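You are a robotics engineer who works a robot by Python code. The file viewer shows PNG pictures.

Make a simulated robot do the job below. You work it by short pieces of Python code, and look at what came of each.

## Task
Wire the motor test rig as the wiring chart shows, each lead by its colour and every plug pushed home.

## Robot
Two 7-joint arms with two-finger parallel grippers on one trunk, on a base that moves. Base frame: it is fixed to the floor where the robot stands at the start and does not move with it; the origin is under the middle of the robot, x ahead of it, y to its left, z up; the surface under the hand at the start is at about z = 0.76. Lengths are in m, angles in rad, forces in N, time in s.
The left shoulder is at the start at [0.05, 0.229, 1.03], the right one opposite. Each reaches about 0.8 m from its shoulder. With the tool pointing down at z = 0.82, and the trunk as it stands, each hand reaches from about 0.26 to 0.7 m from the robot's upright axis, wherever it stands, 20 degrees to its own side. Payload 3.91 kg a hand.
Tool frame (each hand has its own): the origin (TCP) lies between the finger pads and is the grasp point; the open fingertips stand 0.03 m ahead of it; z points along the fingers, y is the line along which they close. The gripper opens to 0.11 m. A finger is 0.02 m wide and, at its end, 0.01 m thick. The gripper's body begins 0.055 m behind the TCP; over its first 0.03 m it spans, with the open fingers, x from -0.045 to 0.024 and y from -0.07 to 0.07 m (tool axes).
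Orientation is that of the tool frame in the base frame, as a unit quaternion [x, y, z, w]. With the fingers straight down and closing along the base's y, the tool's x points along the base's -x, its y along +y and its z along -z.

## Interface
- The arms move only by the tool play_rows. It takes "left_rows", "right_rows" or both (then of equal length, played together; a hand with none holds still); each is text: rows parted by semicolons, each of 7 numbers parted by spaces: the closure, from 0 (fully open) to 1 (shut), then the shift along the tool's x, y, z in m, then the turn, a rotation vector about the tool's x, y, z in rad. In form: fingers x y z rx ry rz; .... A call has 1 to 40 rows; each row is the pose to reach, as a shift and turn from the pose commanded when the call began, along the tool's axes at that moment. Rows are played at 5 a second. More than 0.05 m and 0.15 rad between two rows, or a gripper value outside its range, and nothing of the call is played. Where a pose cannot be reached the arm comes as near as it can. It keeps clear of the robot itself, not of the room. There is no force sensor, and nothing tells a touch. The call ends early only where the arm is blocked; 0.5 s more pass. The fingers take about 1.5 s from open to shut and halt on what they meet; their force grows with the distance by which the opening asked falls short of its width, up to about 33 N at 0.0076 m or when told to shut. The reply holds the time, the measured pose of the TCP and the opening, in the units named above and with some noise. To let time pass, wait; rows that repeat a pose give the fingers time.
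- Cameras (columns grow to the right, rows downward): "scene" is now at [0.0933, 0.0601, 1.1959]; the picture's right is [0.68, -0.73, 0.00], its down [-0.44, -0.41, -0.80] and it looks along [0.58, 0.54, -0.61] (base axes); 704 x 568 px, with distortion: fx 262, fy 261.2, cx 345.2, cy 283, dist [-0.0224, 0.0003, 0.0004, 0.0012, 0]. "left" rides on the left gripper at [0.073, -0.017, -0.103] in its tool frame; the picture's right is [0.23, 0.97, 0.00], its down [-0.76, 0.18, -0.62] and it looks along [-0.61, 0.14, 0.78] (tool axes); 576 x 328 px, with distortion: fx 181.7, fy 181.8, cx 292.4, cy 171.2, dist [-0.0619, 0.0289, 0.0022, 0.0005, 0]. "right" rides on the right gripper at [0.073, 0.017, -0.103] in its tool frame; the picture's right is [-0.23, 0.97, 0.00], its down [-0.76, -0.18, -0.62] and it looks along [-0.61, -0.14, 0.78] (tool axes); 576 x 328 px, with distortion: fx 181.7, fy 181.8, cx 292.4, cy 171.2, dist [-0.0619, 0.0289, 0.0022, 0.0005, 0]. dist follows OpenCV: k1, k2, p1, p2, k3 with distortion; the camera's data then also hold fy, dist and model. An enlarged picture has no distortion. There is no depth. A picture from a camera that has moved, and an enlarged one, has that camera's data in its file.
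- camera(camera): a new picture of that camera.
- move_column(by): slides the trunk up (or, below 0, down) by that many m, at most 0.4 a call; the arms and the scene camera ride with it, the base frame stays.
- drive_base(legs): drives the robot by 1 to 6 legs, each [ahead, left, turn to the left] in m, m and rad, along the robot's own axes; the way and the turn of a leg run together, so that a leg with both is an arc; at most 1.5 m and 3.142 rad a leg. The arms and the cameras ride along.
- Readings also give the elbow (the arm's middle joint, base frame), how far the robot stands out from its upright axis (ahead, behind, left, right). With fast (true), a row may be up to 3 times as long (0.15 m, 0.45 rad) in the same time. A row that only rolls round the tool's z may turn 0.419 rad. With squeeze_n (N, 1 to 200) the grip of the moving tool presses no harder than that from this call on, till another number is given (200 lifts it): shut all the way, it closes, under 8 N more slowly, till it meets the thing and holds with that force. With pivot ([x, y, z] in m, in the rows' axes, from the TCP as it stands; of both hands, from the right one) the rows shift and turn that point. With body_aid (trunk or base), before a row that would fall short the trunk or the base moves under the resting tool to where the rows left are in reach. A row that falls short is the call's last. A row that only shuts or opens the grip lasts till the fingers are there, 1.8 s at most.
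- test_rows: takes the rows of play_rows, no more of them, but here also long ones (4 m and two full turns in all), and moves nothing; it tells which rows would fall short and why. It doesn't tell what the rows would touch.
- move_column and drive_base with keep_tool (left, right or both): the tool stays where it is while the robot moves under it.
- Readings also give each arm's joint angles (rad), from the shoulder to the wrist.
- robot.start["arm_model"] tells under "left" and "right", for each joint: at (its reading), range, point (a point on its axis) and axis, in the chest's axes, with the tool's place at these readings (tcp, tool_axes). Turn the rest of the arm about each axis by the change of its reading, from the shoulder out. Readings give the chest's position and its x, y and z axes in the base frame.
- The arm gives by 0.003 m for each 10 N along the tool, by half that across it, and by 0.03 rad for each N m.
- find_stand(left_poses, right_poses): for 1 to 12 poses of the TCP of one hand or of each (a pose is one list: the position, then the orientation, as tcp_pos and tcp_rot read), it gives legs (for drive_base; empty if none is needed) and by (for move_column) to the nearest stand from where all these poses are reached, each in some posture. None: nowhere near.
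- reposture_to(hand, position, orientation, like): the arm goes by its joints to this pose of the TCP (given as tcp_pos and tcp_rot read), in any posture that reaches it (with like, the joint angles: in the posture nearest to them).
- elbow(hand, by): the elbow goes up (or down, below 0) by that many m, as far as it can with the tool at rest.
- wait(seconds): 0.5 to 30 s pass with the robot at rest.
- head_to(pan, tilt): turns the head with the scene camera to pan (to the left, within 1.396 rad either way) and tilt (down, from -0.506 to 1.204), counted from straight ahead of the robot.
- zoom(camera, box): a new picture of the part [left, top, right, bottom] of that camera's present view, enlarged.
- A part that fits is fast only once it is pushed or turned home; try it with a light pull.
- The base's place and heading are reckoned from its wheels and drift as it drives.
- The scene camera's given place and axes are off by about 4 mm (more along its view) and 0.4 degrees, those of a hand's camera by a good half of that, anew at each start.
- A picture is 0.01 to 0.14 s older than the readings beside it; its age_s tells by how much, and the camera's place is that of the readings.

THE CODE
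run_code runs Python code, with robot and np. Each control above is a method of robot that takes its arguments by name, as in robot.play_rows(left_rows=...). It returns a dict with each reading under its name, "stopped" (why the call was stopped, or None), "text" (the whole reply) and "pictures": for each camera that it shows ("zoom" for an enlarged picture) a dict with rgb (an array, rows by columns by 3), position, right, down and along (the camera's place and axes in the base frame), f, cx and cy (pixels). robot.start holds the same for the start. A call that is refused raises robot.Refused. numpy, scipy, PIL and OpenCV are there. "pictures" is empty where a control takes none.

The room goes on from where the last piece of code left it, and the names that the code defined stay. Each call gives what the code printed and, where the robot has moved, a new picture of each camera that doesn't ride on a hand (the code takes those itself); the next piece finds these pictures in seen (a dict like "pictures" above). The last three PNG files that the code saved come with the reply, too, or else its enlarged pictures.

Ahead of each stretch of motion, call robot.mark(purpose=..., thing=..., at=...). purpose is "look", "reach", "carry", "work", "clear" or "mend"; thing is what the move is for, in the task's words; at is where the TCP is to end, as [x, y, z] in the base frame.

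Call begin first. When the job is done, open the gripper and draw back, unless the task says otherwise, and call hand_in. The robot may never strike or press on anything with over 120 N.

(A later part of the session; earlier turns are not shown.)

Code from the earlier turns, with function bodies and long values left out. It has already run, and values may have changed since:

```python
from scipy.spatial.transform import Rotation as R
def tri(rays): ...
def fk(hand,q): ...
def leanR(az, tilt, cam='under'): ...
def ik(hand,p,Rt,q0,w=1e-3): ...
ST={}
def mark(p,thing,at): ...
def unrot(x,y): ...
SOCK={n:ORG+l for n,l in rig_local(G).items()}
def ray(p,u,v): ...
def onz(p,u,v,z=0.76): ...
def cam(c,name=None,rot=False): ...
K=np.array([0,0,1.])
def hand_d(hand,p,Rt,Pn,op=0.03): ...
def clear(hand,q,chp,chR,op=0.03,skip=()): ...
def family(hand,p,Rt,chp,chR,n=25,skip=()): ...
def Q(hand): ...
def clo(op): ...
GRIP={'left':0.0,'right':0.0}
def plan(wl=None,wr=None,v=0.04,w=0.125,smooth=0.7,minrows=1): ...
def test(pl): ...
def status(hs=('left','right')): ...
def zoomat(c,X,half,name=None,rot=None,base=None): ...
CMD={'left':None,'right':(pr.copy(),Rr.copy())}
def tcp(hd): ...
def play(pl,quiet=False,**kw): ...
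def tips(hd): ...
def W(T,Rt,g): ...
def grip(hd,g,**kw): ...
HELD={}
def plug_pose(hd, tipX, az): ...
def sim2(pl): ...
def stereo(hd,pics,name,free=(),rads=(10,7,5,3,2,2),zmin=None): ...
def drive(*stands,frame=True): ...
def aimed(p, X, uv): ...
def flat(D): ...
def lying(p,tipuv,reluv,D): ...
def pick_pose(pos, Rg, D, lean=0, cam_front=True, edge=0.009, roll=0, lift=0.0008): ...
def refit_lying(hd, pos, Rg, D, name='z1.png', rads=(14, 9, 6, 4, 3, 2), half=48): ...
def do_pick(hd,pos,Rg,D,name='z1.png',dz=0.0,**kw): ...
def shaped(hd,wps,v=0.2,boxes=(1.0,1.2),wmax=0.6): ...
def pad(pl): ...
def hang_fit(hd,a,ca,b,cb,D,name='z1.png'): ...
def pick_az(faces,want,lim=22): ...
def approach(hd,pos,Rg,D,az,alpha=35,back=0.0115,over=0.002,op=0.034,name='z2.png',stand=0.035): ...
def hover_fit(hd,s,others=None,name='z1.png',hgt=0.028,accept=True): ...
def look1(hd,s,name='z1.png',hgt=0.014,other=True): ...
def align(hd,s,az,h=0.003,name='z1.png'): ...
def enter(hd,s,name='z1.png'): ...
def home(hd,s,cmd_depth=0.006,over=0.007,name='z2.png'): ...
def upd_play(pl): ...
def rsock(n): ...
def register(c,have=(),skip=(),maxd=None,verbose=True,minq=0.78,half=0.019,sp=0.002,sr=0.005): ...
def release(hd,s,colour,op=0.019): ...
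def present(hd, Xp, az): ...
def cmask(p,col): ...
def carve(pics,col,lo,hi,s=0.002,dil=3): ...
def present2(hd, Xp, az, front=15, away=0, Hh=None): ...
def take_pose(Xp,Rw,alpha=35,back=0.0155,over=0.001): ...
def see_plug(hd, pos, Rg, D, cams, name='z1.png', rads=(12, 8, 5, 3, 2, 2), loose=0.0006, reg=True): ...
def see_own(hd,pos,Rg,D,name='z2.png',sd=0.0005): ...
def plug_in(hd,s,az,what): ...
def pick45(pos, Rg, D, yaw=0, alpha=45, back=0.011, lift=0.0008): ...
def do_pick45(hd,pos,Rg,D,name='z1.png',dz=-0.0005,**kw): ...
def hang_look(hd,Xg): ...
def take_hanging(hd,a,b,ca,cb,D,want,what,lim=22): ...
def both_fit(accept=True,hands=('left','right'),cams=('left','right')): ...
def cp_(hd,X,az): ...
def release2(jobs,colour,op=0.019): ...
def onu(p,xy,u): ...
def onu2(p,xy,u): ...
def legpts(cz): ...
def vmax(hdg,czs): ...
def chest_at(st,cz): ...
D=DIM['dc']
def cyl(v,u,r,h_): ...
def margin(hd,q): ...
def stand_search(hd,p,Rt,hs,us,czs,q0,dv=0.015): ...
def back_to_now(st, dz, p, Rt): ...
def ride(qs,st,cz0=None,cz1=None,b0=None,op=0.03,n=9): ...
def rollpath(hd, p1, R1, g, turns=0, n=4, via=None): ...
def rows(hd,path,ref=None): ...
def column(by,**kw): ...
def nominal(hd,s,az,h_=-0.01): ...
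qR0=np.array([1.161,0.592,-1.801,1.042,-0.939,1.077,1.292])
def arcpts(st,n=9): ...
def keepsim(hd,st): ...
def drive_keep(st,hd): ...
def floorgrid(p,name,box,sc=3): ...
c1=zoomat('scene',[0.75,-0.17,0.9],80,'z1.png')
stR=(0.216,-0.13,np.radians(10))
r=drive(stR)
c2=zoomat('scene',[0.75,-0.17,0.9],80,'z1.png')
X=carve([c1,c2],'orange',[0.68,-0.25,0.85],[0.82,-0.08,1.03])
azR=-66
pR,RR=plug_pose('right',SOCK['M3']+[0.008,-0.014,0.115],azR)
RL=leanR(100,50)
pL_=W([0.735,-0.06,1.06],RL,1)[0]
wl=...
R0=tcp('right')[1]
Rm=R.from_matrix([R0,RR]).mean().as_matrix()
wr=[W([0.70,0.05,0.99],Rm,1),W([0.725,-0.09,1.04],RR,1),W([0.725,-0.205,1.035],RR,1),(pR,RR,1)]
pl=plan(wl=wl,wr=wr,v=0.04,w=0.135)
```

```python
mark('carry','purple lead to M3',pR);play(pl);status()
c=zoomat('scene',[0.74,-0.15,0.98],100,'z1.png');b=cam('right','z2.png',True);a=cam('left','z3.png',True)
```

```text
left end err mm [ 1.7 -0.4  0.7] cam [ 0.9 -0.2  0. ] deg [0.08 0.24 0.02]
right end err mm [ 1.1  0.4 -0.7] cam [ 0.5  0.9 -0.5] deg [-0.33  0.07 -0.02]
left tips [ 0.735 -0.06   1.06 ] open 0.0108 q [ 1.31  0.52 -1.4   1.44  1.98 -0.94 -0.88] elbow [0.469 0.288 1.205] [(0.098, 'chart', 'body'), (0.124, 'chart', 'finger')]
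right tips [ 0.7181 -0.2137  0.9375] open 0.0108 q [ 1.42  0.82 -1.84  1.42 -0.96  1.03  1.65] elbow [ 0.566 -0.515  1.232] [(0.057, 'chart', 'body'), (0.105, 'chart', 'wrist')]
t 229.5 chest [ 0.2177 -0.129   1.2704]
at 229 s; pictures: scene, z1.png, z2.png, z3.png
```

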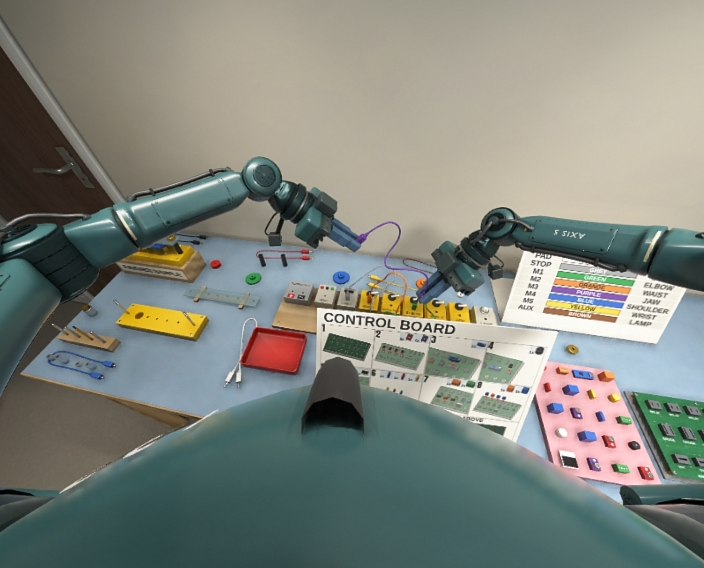

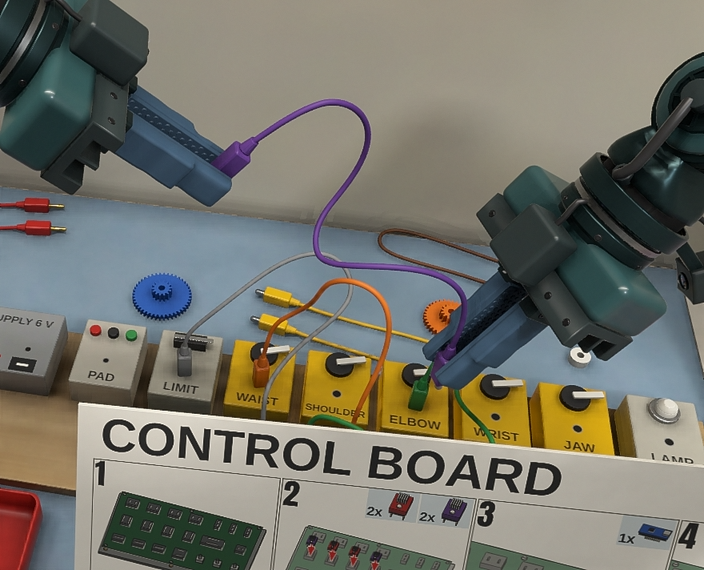

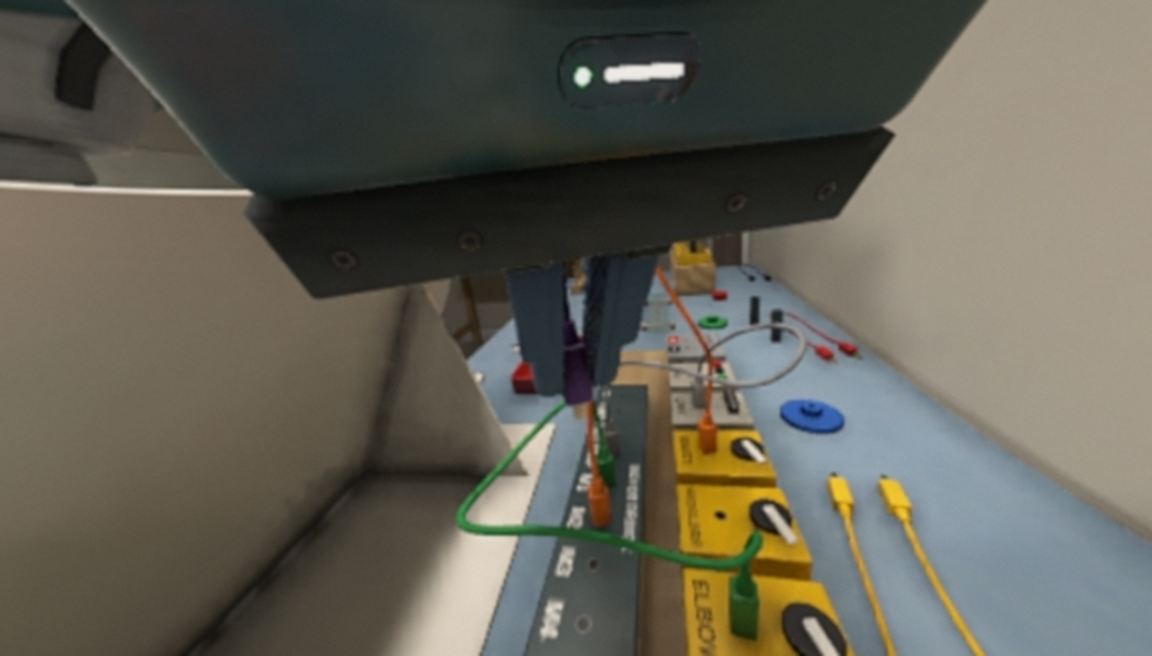

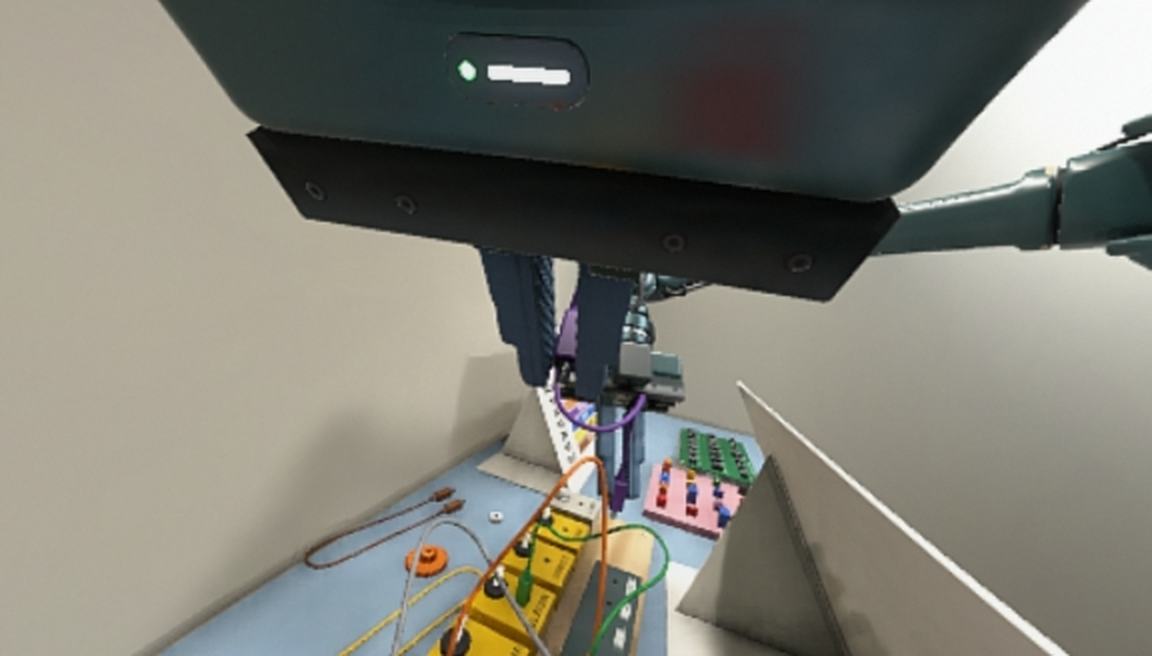

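```python
def held_fit(hd,cams,name='z1.png',accept=True,free=()):
    cp,cR=tcp(hd);X=cp+cR@(HELD[hd]['pos']-0.008*HELD[hd]['R'][:,2]);pics=[]
    for c_ in [hd]+cams:
        p=zoomat(c_,X,58 if c_=='scene' else 48);ps,obs=register(c_,have=[p])
        if c_==hd or len(obs)>=3: pics.append(p)
    o,pt,Rpt=stereo(hd,pics,name,free=free)
    if accept: HELD[hd].update(pos=pt,R=Rpt)
    return o,pt,Rpt
oR=held_fit('right',['left','scene'],accept=False)
```

```text
right reg shift mm [-0.1 -3.  -2.4] deg [ 0.09 -0.11 -0.14] V+(0.89,0.1px) GND(0.92,0.1px) M3(0.97,0.1px) M4(0.82,0.1px) SHOULDER(0.99,0.2px)
left no sockets
scene reg shift mm [ 0.6 -0.9 -0.8] deg [0.04 0.   0.03] S+(0.93,0.0px) S-(0.93,0.0px) PAD(0.98,0.0px) SHOULDER(0.99,0.1px) WRIST(0.99,0.1px) JAW(0.99,0.1px) LAMP(0.99,0.2px)
right in tool [ 9.42  0.17 38.2 ] was [ 9.07  0.07 38.67] alpha 35.9 axis [ 0.002 -0.018 -1.   ] support [0.71, 0.82]
at 229 s; pictures: z1.png
```

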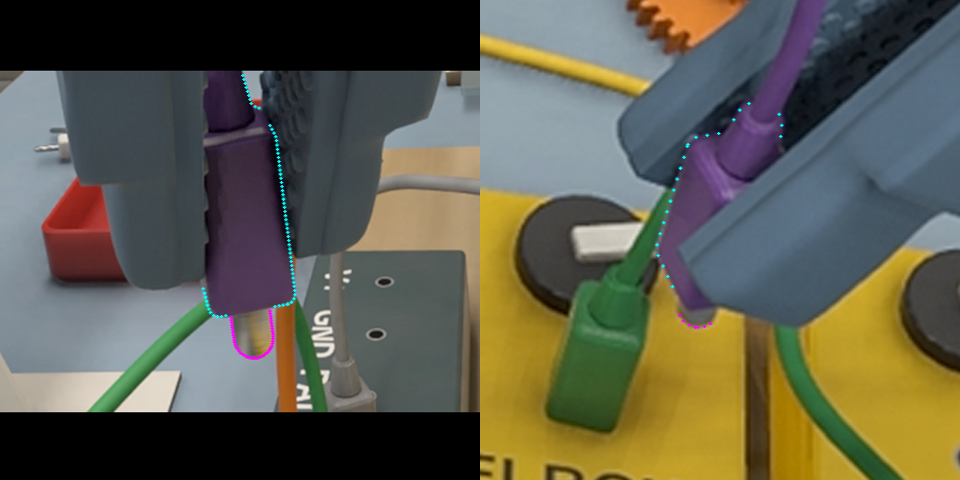

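```python
HELD['right'].update(pos=oR[1],R=oR[2])
wr=[cp_('right',SOCK['M3']+[0.004,-0.008,0.055],azR),cp_('right',SOCK['M3']+[0,0,0.014],azR)]
wl=[W([0.742,-0.075,1.055],leanR(101,53),1),W([0.75,-0.09,1.05],leanR(102,56),1)]
pl=plan(wl=wl,wr=wr,v=0.02);sim2(pl)
mark('carry','purple lead to M3',wr[-1][0]);play(pl);status(['right'])
e=look1('right','M3',hgt=0.02)
b=cam('right','z2.png',True)
```

```text
left 8 rows; ikerr 0.0000 q end [ 1.24  0.46 -1.37  1.38  2.   -0.84 -0.94] elbow [0.473 0.271 1.181] [((0.091, 6), ('chart', 'body')), ((0.108, 7), ('chart', 'cam')), ((0.123, 0), ('chart', 'finger')), ((0.131, 7), ('chart', 'wrist'))]
right 8 rows; ikerr 0.0000 q end [ 1.21  0.69 -1.84  1.23 -0.93  0.91  1.5 ] elbow [ 0.57  -0.483  1.177] [((0.033, 7), ('driver', 'finger')), ((0.043, 7), ('chart', 'elb')), ((0.047, 7), ('devices', 'finger')), ((0.048, 7), ('chart', 'fore'))]
hands apart (0.139, 1, 'right', 'body') grip distance [0.21 0.21 0.22 0.22 0.23 0.24 0.24 0.24] max 0.243
left end err mm [ 2.5  1.  -0.5] cam [1.3 0.5 0.4] deg [-0.25 -0.1   0.11]
right end err mm [ 1.   0.4 -1.3] cam [ 1.1  1.2 -2. ] deg [-0.08 -0.07  0.21]
right tips [ 0.709  -0.197   0.8393] open 0.0108 q [ 1.2   0.69 -1.83  1.23 -0.94  0.91  1.49] elbow [ 0.57  -0.483  1.174] [(0.031, 'driver', 'finger'), (0.041, 'chart', 'elb')]
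t 231.5 chest [ 0.2179 -0.1288  1.2704]
right M3 tip-socket mm [ 0.13  0.58 13.7 ] axis [ 0.004  0.001 -1.   ] by ['M4', 'M5', 'S-', 'SHOULDER']
at 231 s; pictures: scene, z1.png, z2.png
```

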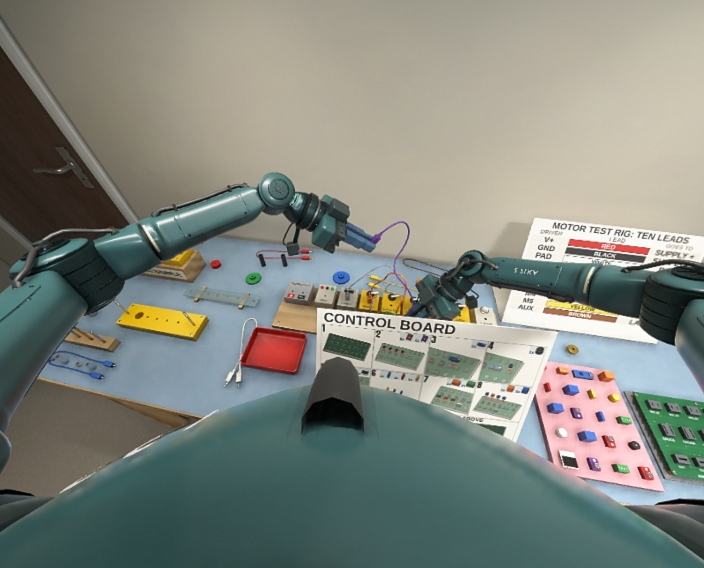

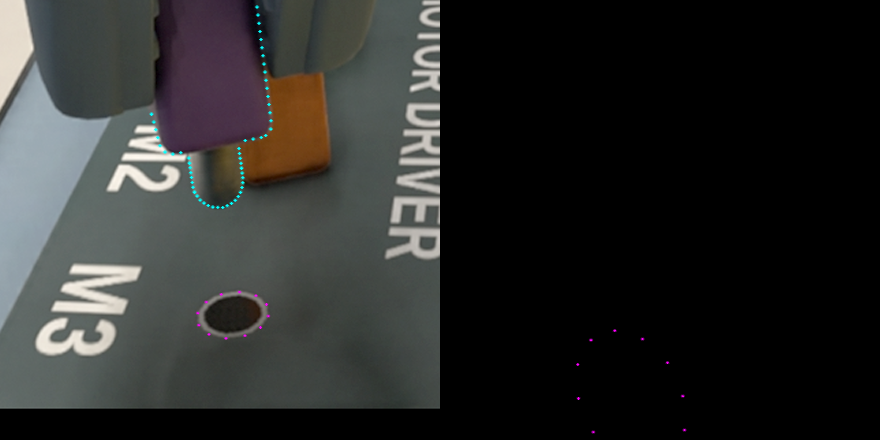

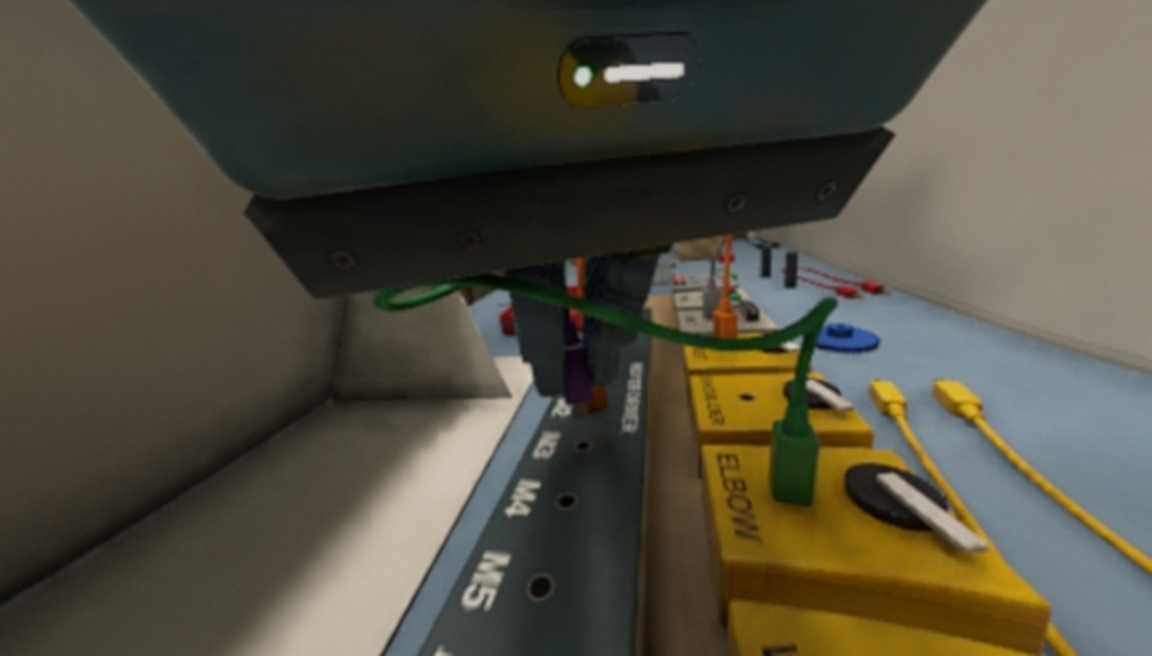

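```python
r=plug_in('right','M3',azR,'purple lead');print(r)
```

```text
right M3 tip-socket mm [-0.59 -0.12  3.58] axis [-0.006  0.001 -1.   ] by ['M4', 'M5', 'S-', 'SHOULDER']
right M3 tip-socket mm [ 0.16 -0.38 -2.9 ] axis [-0.006 -0.001 -1.   ] by ['M4', 'M5', 'SHOULDER']
right give mm [ 0.5 -0.3  4.9]
right M3 tip-socket mm [ 0.09 -0.13 -9.66] axis [-0.006  0.005 -1.   ] by ['M4', 'M5', 'SHOULDER']
right give mm [ 0.3 -0.  -3.6]
right M3 tip-socket mm [ 0.07 -0.16 -9.65] axis [-0.002 -0.003 -1.   ] by ['M4', 'M5', 'SHOULDER']
pressed depth 9.66, after the pull 9.65, pin 9.9
-0.0002466627642114614
at 236 s; pictures: scene, z1.png, z2.png, z3.png
```

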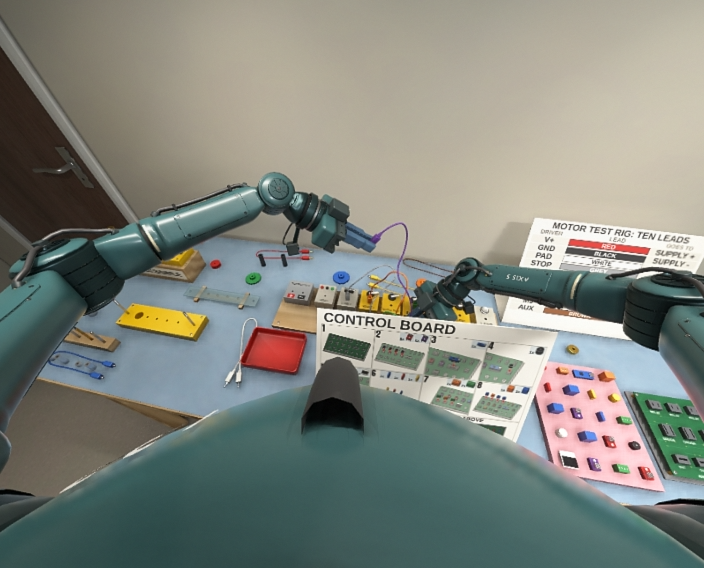

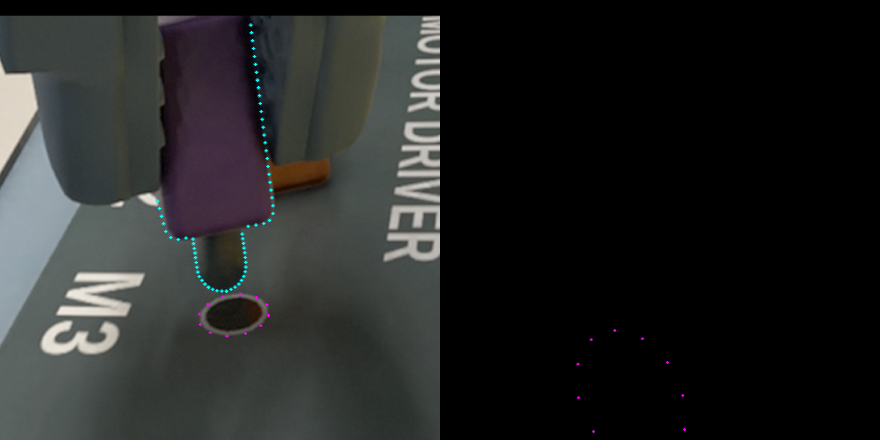

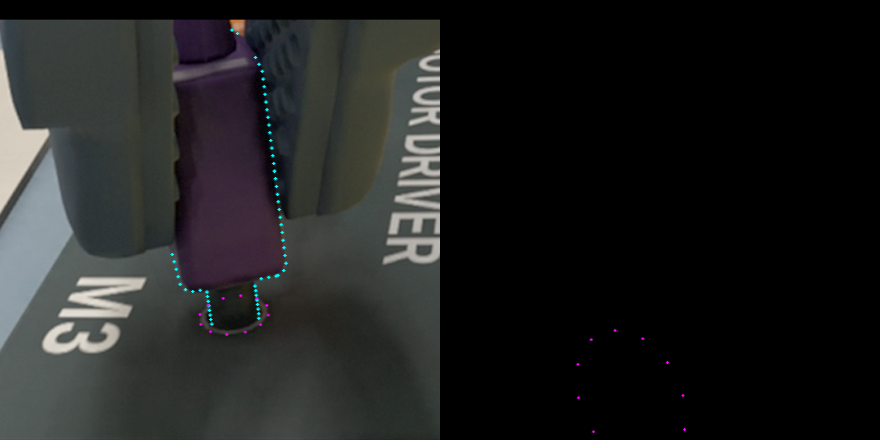

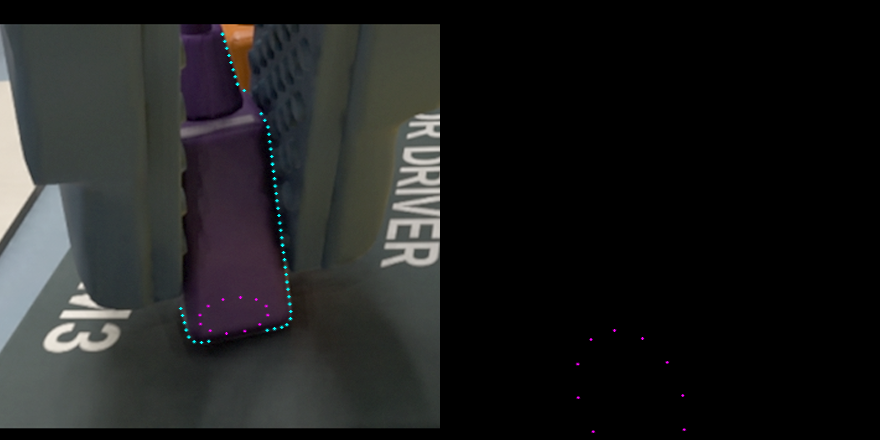

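```python
X=carve([c,a],'orange',[0.68,-0.22,0.93],[0.80,-0.09,1.03])
print(len(X),[(round(z,2),X[np.abs(X[:,2]-z)<0.003][:,:2].min(0).round(3).tolist(),X[np.abs(X[:,2]-z)<0.003][:,:2].max(0).round(3).tolist()) for z in np.arange(0.94,1.03,0.01) if (np.abs(X[:,2]-z)<0.003).any()])
print(tri([ray(a,*unrot(592,459)),ray(c,352,281)]))
c=zoomat('scene',[0.74,-0.2,0.96],90,'z1.png');a=cam('left','z2.png',True)
```

```text
2417 [(np.float64(0.94), [0.704, -0.22], [0.768, -0.096]), (np.float64(0.95), [0.68, -0.22], [0.762, -0.098]), (np.float64(0.96), [0.682, -0.218], [0.758, -0.1]), (np.float64(0.97), [0.682, -0.202], [0.754, -0.102]), (np.float64(0.98), [0.714, -0.172], [0.746, -0.114]), (np.float64(0.99), [0.682, -0.174], [0.74, -0.126]), (np.float64(1.0), [0.684, -0.204], [0.772, -0.106]), (np.float64(1.01), [0.684, -0.202], [0.766, -0.114]), (np.float64(1.02), [0.754, -0.176], [0.758, -0.164])]
(array([ 0.7339, -0.1486,  0.9889]), [0.0016742643969919293, 0.0016742643969917248])
at 236 s; pictures: z1.png, z2.png
```

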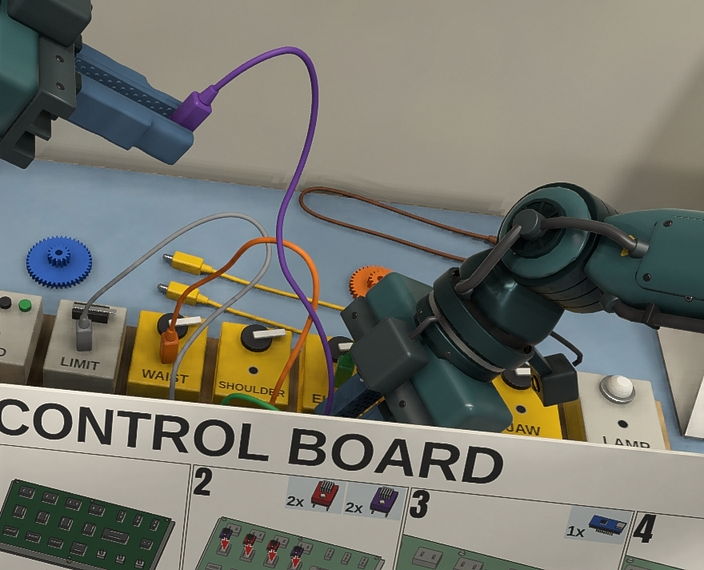

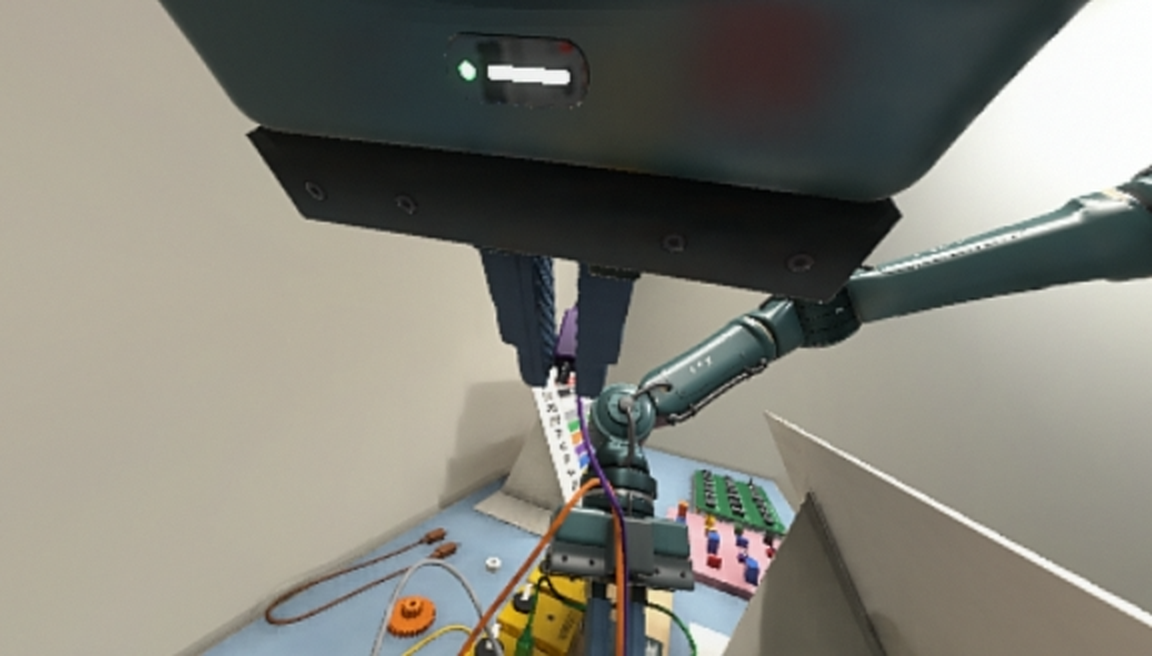

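```python
def poly(pts,n=6):
    pts=np.array(pts,float);return np.concatenate([np.linspace(a_,b_,n) for a_,b_ in zip(pts[:-1],pts[1:])])
SOFT={'arch':poly([(0.711,-0.17,0.84),(0.715,-0.178,0.92),(0.722,-0.177,0.96),(0.734,-0.149,0.989),(0.745,-0.125,0.975),(0.77,-0.105,0.92),(0.787,-0.096,0.84)])}
def soft(pl,names=None):
    for hd,pa in pl.items():
        for n,Pn in SOFT.items():
            if names and n not in names: continue
            w=[(round(float(v),3),i,k) for i,(p_,R_,g_) in enumerate(pa) for k,v in hand_d(hd,p_,R_,Pn,max(0.012,0.11*(1-g_))).items()]
            print(hd,n,min(w),'end',min(x for x in w if x[1]==len(pa)-1))
def after_release(hds,fn):
    sv={hd:(CMD[hd],GRIP[hd]) for hd in hds}
    for hd in hds: CMD[hd]=(CMD[hd][0]-K*0.0016,CMD[hd][1]);GRIP[hd]=clo(0.019)
    try: return fn()
    finally:
        for hd in hds: CMD[hd],GRIP[hd]=sv[hd]
Xp=np.array([0.778,-0.325,1.03])
(pF,RF),Rw=present2('left',Xp,103,front=18,away=-10);TI,RI,eI=take_pose(Xp,Rw)
(pM,RM),_=present2('left',np.array([0.775,-0.22,1.06]),103,front=18,away=-28)
def mk():
    p0,R0=tcp('right');pl0,Rl0=tcp('left')
    return plan(wl=[(pl0+[0.005,-0.005,0.003],Rl0,1),((pl0+pM)/2+[0.008,0,0.005],R.from_matrix([Rl0,RM]).mean().as_matrix(),1),(pM,RM,1),(pF,RF,1)],
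        wr=[(p0-0.025*R0[:,2]+K*0.015,R0,clo(0.02)),W([0.735,-0.255,0.94],leanR(-70,35),clo(0.024)),W([0.765,-0.335,1.01],leanR(-75,40),clo(0.026)),W(TI+0.06*eI+K*0.005,RI,clo(0.026))],v=0.033,w=0.1)
pl=after_release(['right'],mk);sim2(pl);test(pl);soft(pl)
```

```text
left 13 rows; ikerr 0.0000 q end [ 0.91 -0.24 -1.05  0.78  2.03 -0.61 -1.76] elbow [0.48  0.06  1.096] [((0.001, 12), ('chart', 'elb')), ((0.003, 12), ('chart', 'fore')), ((0.075, 12), ('chart', 'body')), ((0.078, 12), ('chart', 'wrist'))]
right 13 rows; ikerr 0.0000 q end [ 1.43  1.19 -1.64  1.26 -0.71  1.19  1.2 ] elbow [ 0.488 -0.598  1.251] [((0.019, 0), ('driver', 'finger')), ((0.032, 0), ('chart', 'elb')), ((0.034, 0), ('devices', 'finger')), ((0.039, 0), ('chart', 'fore'))]
hands apart (0.048, 12, 'left', 'finger') grip distance [0.26 0.24 0.22 0.19 0.17 0.16 0.14 0.14 0.12 0.11 0.09 0.08 0.08] max 0.258
test: every row is in reach
left arch (-0.023, 10, 'cam') end (-0.014, 12, 'cam')
right arch (0.022, 0, 'finger') end (0.225, 12, 'finger')
at 236 s; pictures: scene
```

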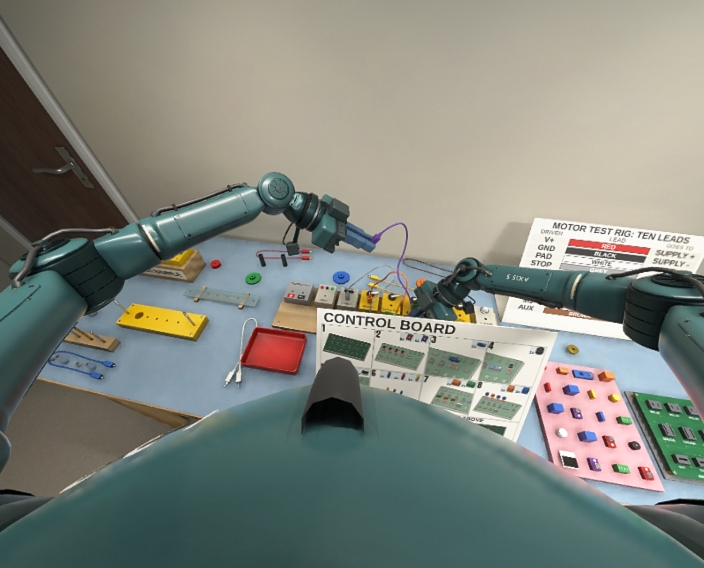

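```python
Xp=np.array([0.775,-0.24,1.055])
(pF,RF),Rw=present2('left',Xp,103,front=20,away=-3);TI,RI,eI=take_pose(Xp,Rw)
(pM,RM),_=present2('left',np.array([0.775,-0.17,1.06]),103,front=18,away=-20)
def mk():
    p0,R0=tcp('right');pl0,Rl0=tcp('left')
    return plan(wl=[(pl0+[0.005,-0.005,0.003],Rl0,1),((pl0+pM)/2+[0.008,0,0.005],R.from_matrix([Rl0,RM]).mean().as_matrix(),1),(pM,RM,1),(pF,RF,1)],
        wr=[(p0-0.025*R0[:,2]+K*0.015,R0,clo(0.02)),W([0.735,-0.255,0.94],leanR(-70,35),clo(0.024)),W([0.77,-0.295,1.02],leanR(-75,38),clo(0.026)),W(TI+0.06*eI+K*0.005,RI,clo(0.026))],v=0.033,w=0.1)
pl=after_release(['right'],mk);sim2(pl);test(pl);soft(pl)
```

```text
left 13 rows; ikerr 0.0000 q end [ 0.86 -0.01 -0.97  1.01  2.15 -0.73 -1.84] elbow [0.469 0.129 1.076] [((0.027, 12), ('chart', 'fore')), ((0.049, 12), ('chart', 'elb')), ((0.084, 11), ('chart', 'body')), ((0.087, 11), ('chart', 'wrist'))]
right 13 rows; ikerr 0.0000 q end [ 1.58  1.16 -1.69  1.57 -0.96  0.99  1.59] elbow [ 0.497 -0.592  1.269] [((0.018, 0), ('driver', 'finger')), ((0.032, 0), ('chart', 'elb')), ((0.033, 0), ('devices', 'finger')), ((0.039, 0), ('chart', 'fore'))]
hands apart (0.048, 12, 'left', 'finger') grip distance [0.26 0.24 0.22 0.21 0.19 0.17 0.15 0.14 0.13 0.11 0.09 0.08 0.08] max 0.258
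test: every row is in reach
left arch (-0.003, 12, 'cam') end (-0.003, 12, 'cam')
right arch (0.022, 0, 'finger') end (0.167, 12, 'finger')
at 236 s; pictures: scene
```

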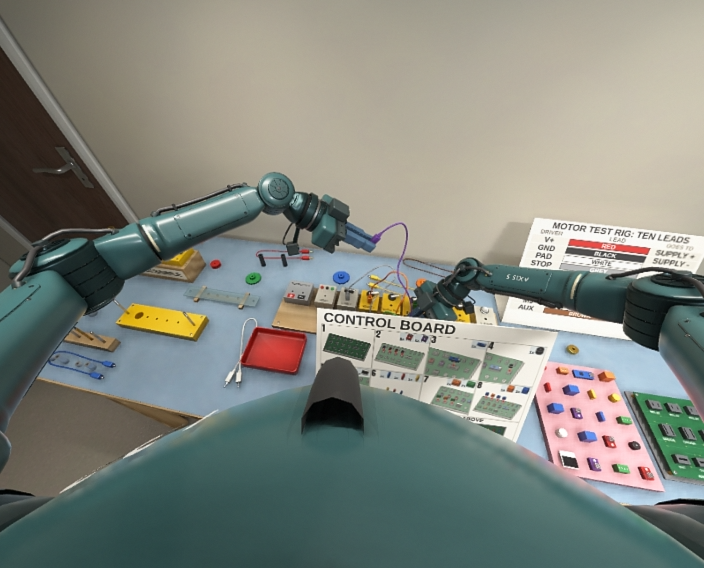

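```python
Xp=np.array([0.775,-0.226,1.056])
(pF,RF),Rw=present2('left',Xp,102,front=20,away=-6);TI,RI,eI=take_pose(Xp,Rw)
(pM,RM),_=present2('left',np.array([0.775,-0.165,1.06]),103,front=18,away=-20)
pl=after_release(['right'],mk);sim2(pl);soft(pl)
mark('clear','purple lead plug in M3',[0.735,-0.265,0.965]);release('right','M3','purple');HELD.pop('right')
mark('reach','purple lead, plug in the left hand',pl['right'][-1][0]);play(pl);status()
c=zoomat('scene',Xp-K*0.03,80,'z1.png');b=cam('right','z2.png',True)
```

```text
left 13 rows; ikerr 0.0000 q end [ 0.89  0.05 -1.01  1.06  2.13 -0.72 -1.77] elbow [0.471 0.147 1.083] [((0.043, 12), ('chart', 'fore')), ((0.066, 12), ('chart', 'elb')), ((0.087, 11), ('chart', 'body')), ((0.091, 12), ('chart', 'wrist'))]
right 13 rows; ikerr 0.0000 q end [ 1.55  1.14 -1.68  1.56 -0.92  0.96  1.58] elbow [ 0.501 -0.589  1.265] [((0.018, 0), ('driver', 'finger')), ((0.032, 0), ('chart', 'elb')), ((0.033, 0), ('devices', 'finger')), ((0.039, 0), ('chart', 'fore'))]
hands apart (0.048, 12, 'left', 'finger') grip distance [0.26 0.24 0.22 0.21 0.19 0.17 0.16 0.15 0.13 0.11 0.09 0.08 0.08] max 0.258
left arch (0.016, 12, 'cam') end (0.016, 12, 'cam')
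right arch (0.022, 0, 'finger') end (0.156, 12, 'finger')
left end err mm [1.8 0.3 0.3] cam [0.4 0.5 1.5] deg [0.11 0.26 0.32]
right end err mm [ 2.6  0.5 -0.9] cam [ 0.4 -0.1 -0.8] deg [-0.01  0.11  0.06]
left tips [ 0.776  -0.2298  1.0554] open 0.0108 q [ 0.88  0.04 -1.    1.06  2.11 -0.72 -1.75] elbow [0.473 0.146 1.082] [(0.044, 'chart', 'fore'), (0.066, 'chart', 'elb')]
right tips [ 0.7843 -0.2856  1.07  ] open 0.0248 q [ 1.52  1.14 -1.64  1.55 -0.93  0.97  1.58] elbow [ 0.503 -0.588  1.26 ] [(0.129, 'chart', 'body'), (0.155, 'chart', 'finger')]
t 239.7 chest [ 0.2185 -0.129   1.2713]
at 240 s; pictures: scene, z1.png, z2.png
```

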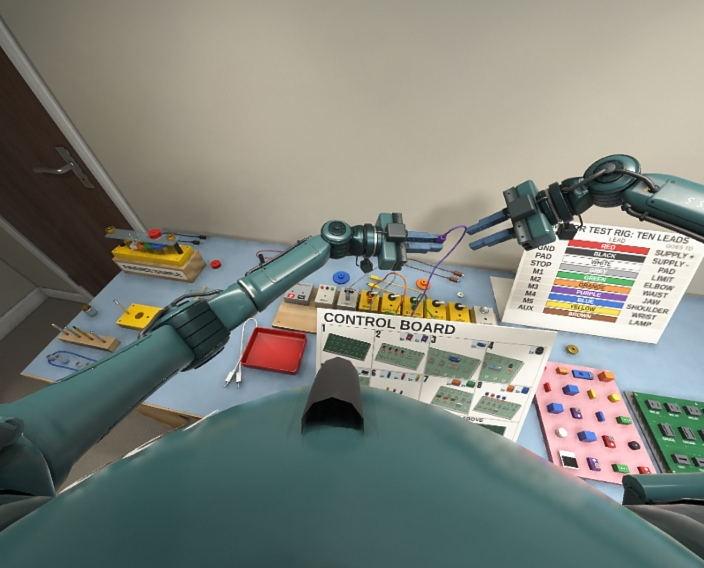

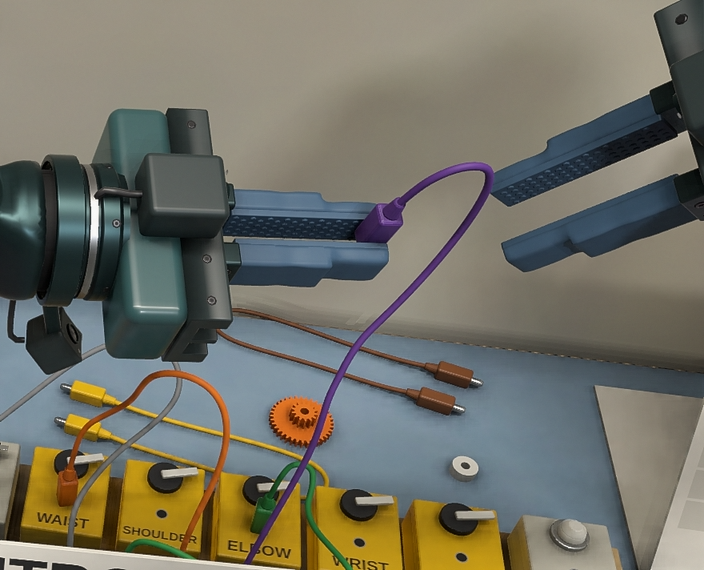

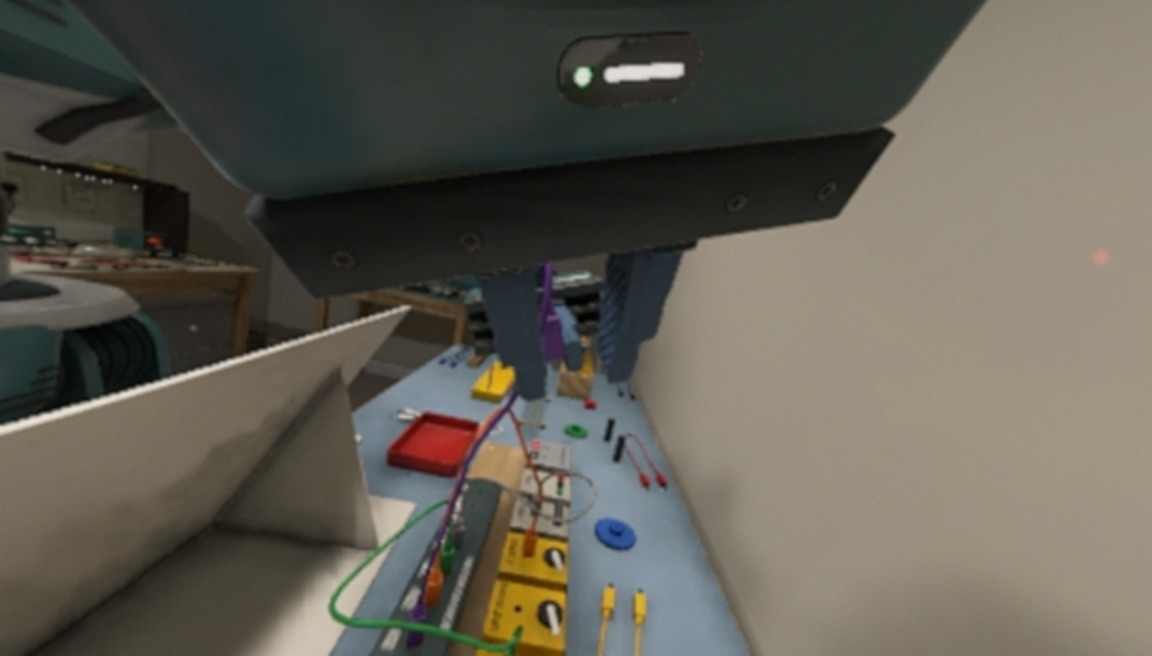

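```python
zr_=zoomat('right',Xp+np.array([-0.01,-0.01,-0.01]),110,'z1.png');zl_=zoomat('left',Xp+np.array([-0.02,-0.02,-0.02]),110,'z2.png')
def along(X,Xp,Rw,name=''):
    # in the plug's frame: toward the taker, toward the robot, up the plug
    e=-Rw[:,0];up=-Rw[:,2];n=np.cross(up,e);n=n if n[0]<0 else -n
    L=(X-Xp)@np.stack([e,n,up],1)*1000
    for z_ in range(80,-81,-15):
        m=np.abs(L[:,2]-z_)<3
        if m.any(): print(name,'up',z_,'taker',L[m,0].min().round(),L[m,0].max().round(),'front',L[m,1].min().round(),L[m,1].max().round())
for nm,pics in(('s+l',[c,zl_]),('s+r',[c,zr_])):
    X=carve(pics,'purple',[0.69,-0.30,0.96],[0.80,-0.19,1.15],s=0.0015,dil=2);along(X,Xp,Rw,nm)
```

```text
s+l up 50 taker 20.0 39.0 front -15.0 -7.0
s+l up 35 taker 3.0 47.0 front -16.0 -4.0
s+l up 20 taker -9.0 14.0 front -11.0 -0.0
s+l up 5 taker -9.0 30.0 front -6.0 21.0
s+l up -10 taker 14.0 22.0 front 23.0 29.0
s+l up -25 taker 4.0 12.0 front 32.0 38.0
s+l up -40 taker -2.0 3.0 front 43.0 51.0
s+l up -55 taker -5.0 -3.0 front 55.0 56.0
s+r up 50 taker -0.0 36.0 front -6.0 4.0
s+r up 35 taker -10.0 41.0 front -4.0 7.0
s+r up 20 taker -13.0 44.0 front -8.0 8.0
s+r up 5 taker -9.0 14.0 front -8.0 5.0
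s+r up -10 taker 14.0 20.0 front 25.0 31.0
s+r up -25 taker 2.0 11.0 front 32.0 41.0
s+r up -40 taker -4.0 2.0 front 45.0 51.0
s+r up -55 taker -7.0 -2.0 front 57.0 64.0
s+r up -70 taker -7.0 -3.0 front 67.0 72.0
at 240 s; pictures: z1.png, z2.png
```

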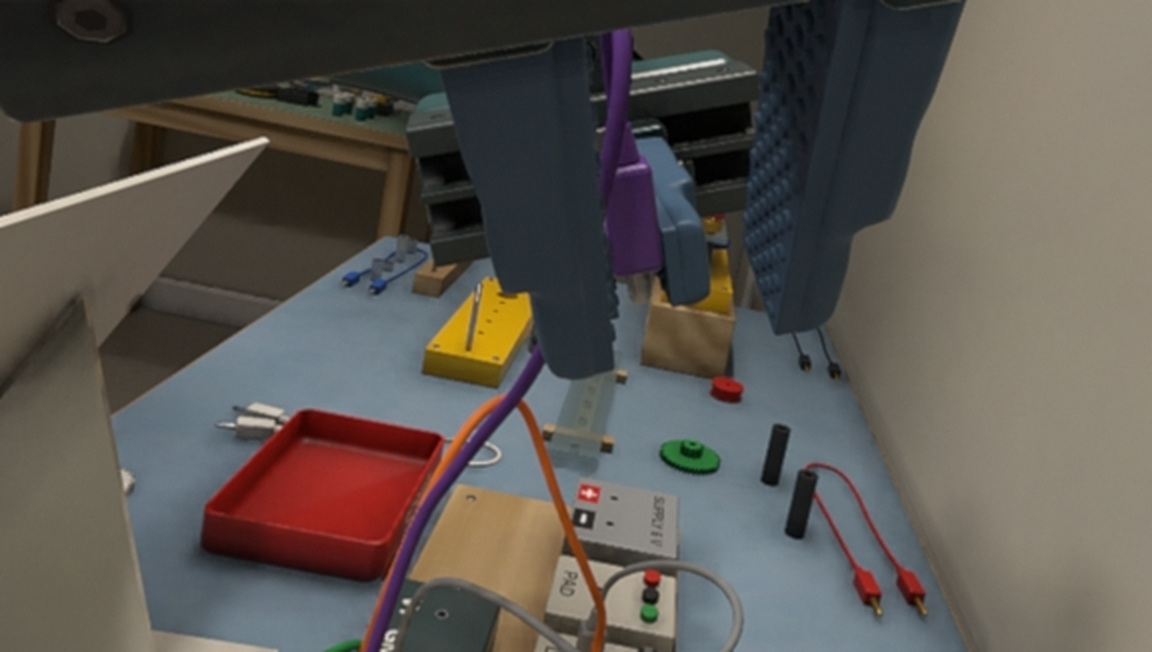

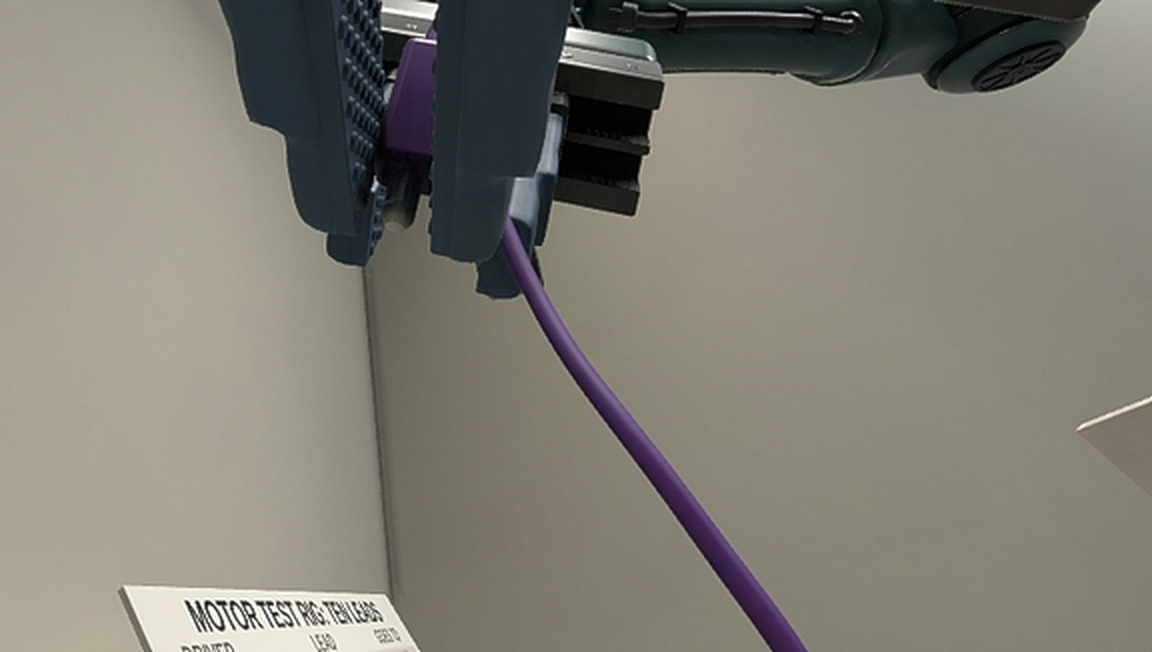

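```python
pos,Rg=see_plug('right',Xp,Rw,D,['scene'],name='z3.png');print((pos-Xp)*1000)
TI,RI,eI=take_pose(pos,Rg);up=-Rg[:,2];nI=np.cross(up,eI);nI=nI if nI[0]<0 else -nI
def tk(e_,n_,u_): return W(TI+e_*eI+n_*nI+u_*up,RI,clo(0.026))
wr=[tk(0.062,-0.035,0.004),tk(0.045,-0.047,0.003),tk(0.025,-0.042,0.002),tk(0.023,-0.005,0.002),tk(0.012,0,0.004)]
pl=plan(wr=wr,v=0.016,smooth=0.4);sim2(pl);test(pl)
mark('reach','purple lead, plug in the left hand',wr[-1][0]);play(pl)
c=zoomat('scene',Xp,60,'z1.png');zr_=zoomat('right',Xp+np.array([-0.005,-0.005,0.0]),100,'z2.png')
```

```text
right not registered
seen - expected mm [0.1 0.3 1.6] turn [ 0.6  1.  -0.7] support [0.75, 0.6]
[-0.4108  0.4351  2.4101]
right 10 rows; ikerr 0.0000 q end [ 1.55  1.09 -1.67  1.66 -0.99  0.89  1.74] elbow [ 0.513 -0.579  1.266] [((0.122, 9), ('chart', 'body')), ((0.147, 3), ('wall', 'body')), ((0.147, 9), ('chart', 'finger')), ((0.149, 9), ('chart', 'cam'))]
hands apart (0.012, 9, 'right', 'finger') grip distance [0.08 0.08 0.08 0.08 0.07 0.06 0.05 0.04 0.04 0.04] max 0.083
test: every row is in reach
right end err mm [ 1.4 -0.1 -2.2] cam [ 1.  -0.6 -0.9] deg [-0.24 -0.3   0.32]
at 243 s; pictures: scene, z3.png, z1.png, z2.png
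```

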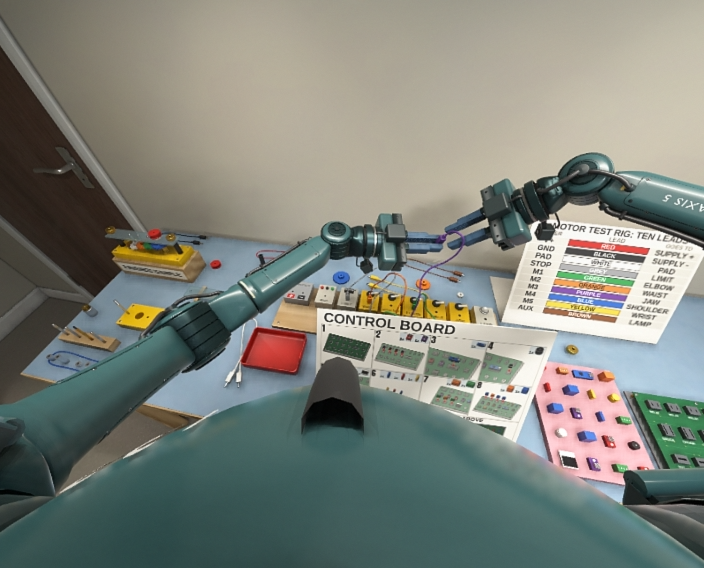

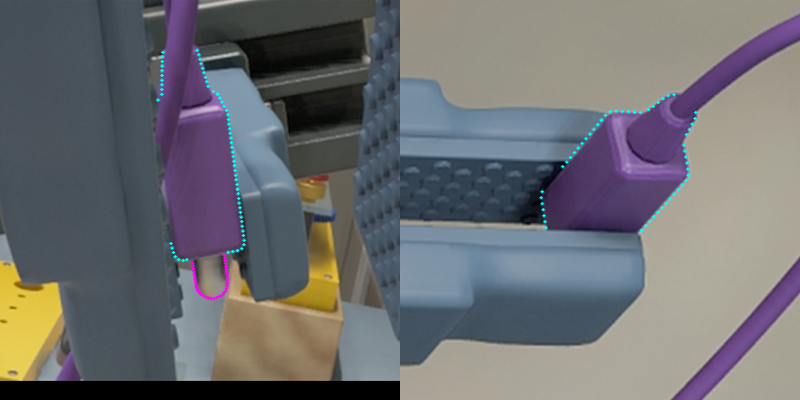

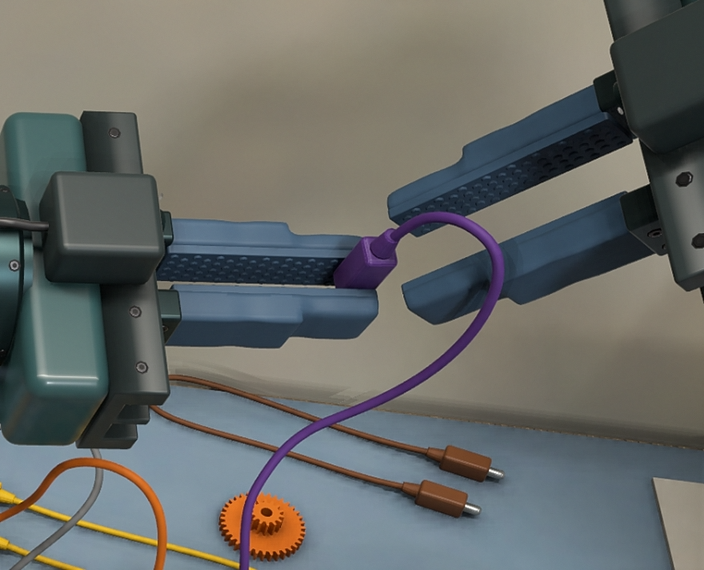

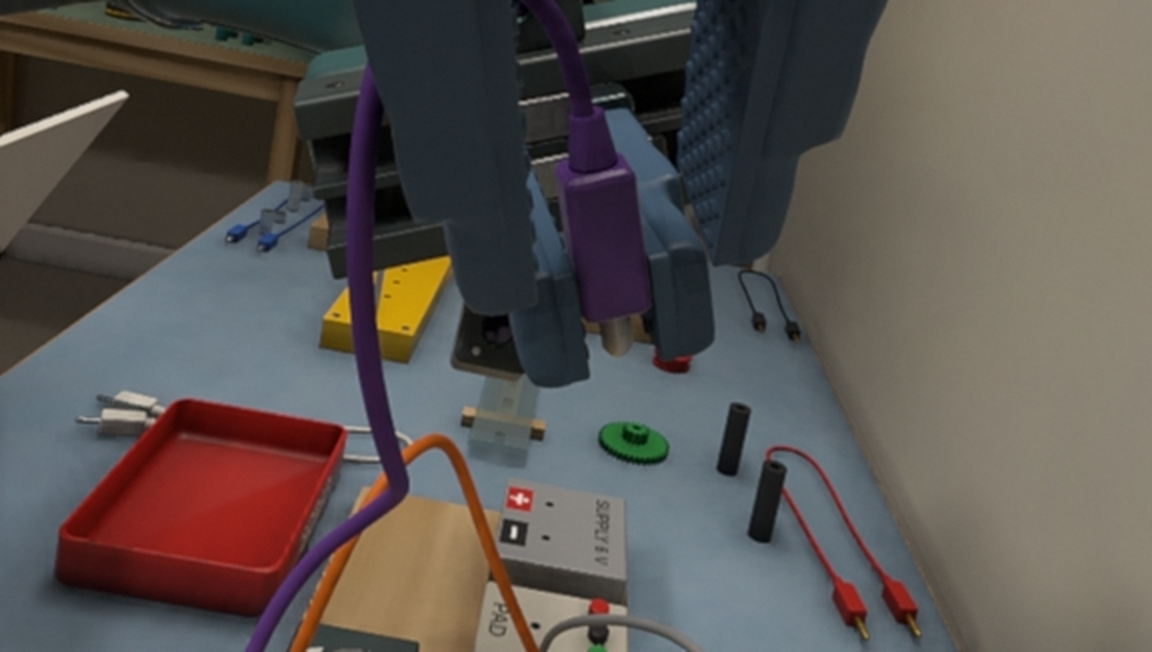

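```python
def finish_take(hd,pos,Rg,D,what):
    pos,Rg=see_own(hd,pos,Rg,D,'z1.png');TI,RI,eI=take_pose(pos,Rg)
    mark('reach',what,TI-0.03*RI[:,2]);play(plan(**{'w'+hd[0]:[W(TI,RI,clo(0.026))]},v=0.007))
    pos,Rg=see_own(hd,pos,Rg,D,'z2.png');cp,cR=tcp(hd);pt,Rpt=cR.T@(pos-cp),cR.T@Rg
    if abs(pt[1])<0.0015 and np.linalg.norm(pos-0.0155*Rg[:,2]-tips(hd))<0.003:
        grip(hd,1.0);print('gripped',ST['right_opening'],ST['left_opening'])
    else: print('not closed')
    return pos,Rg,pt,Rpt
pos,Rg,pt,Rpt=finish_take('right',pos,Rg,D,'purple lead, plug in the left hand')
c=zoomat('scene',Xp,45,'z3.png')
```

```text
expected [ 2.2  0.  52.3] seen [ 1.1 -0.1 53.6] support 0.74
right end err mm [ 1.4 -0.2 -0.5] cam [ 2.1 -0.4 -1. ] deg [0.3  0.03 0.33]
expected [ 9.7 -0.  42.1] seen [ 9.9  0.4 43. ] support 0.77
gripped 0.0112 0.0108
at 245 s; pictures: scene, z1.png, z2.png, z3.png
```

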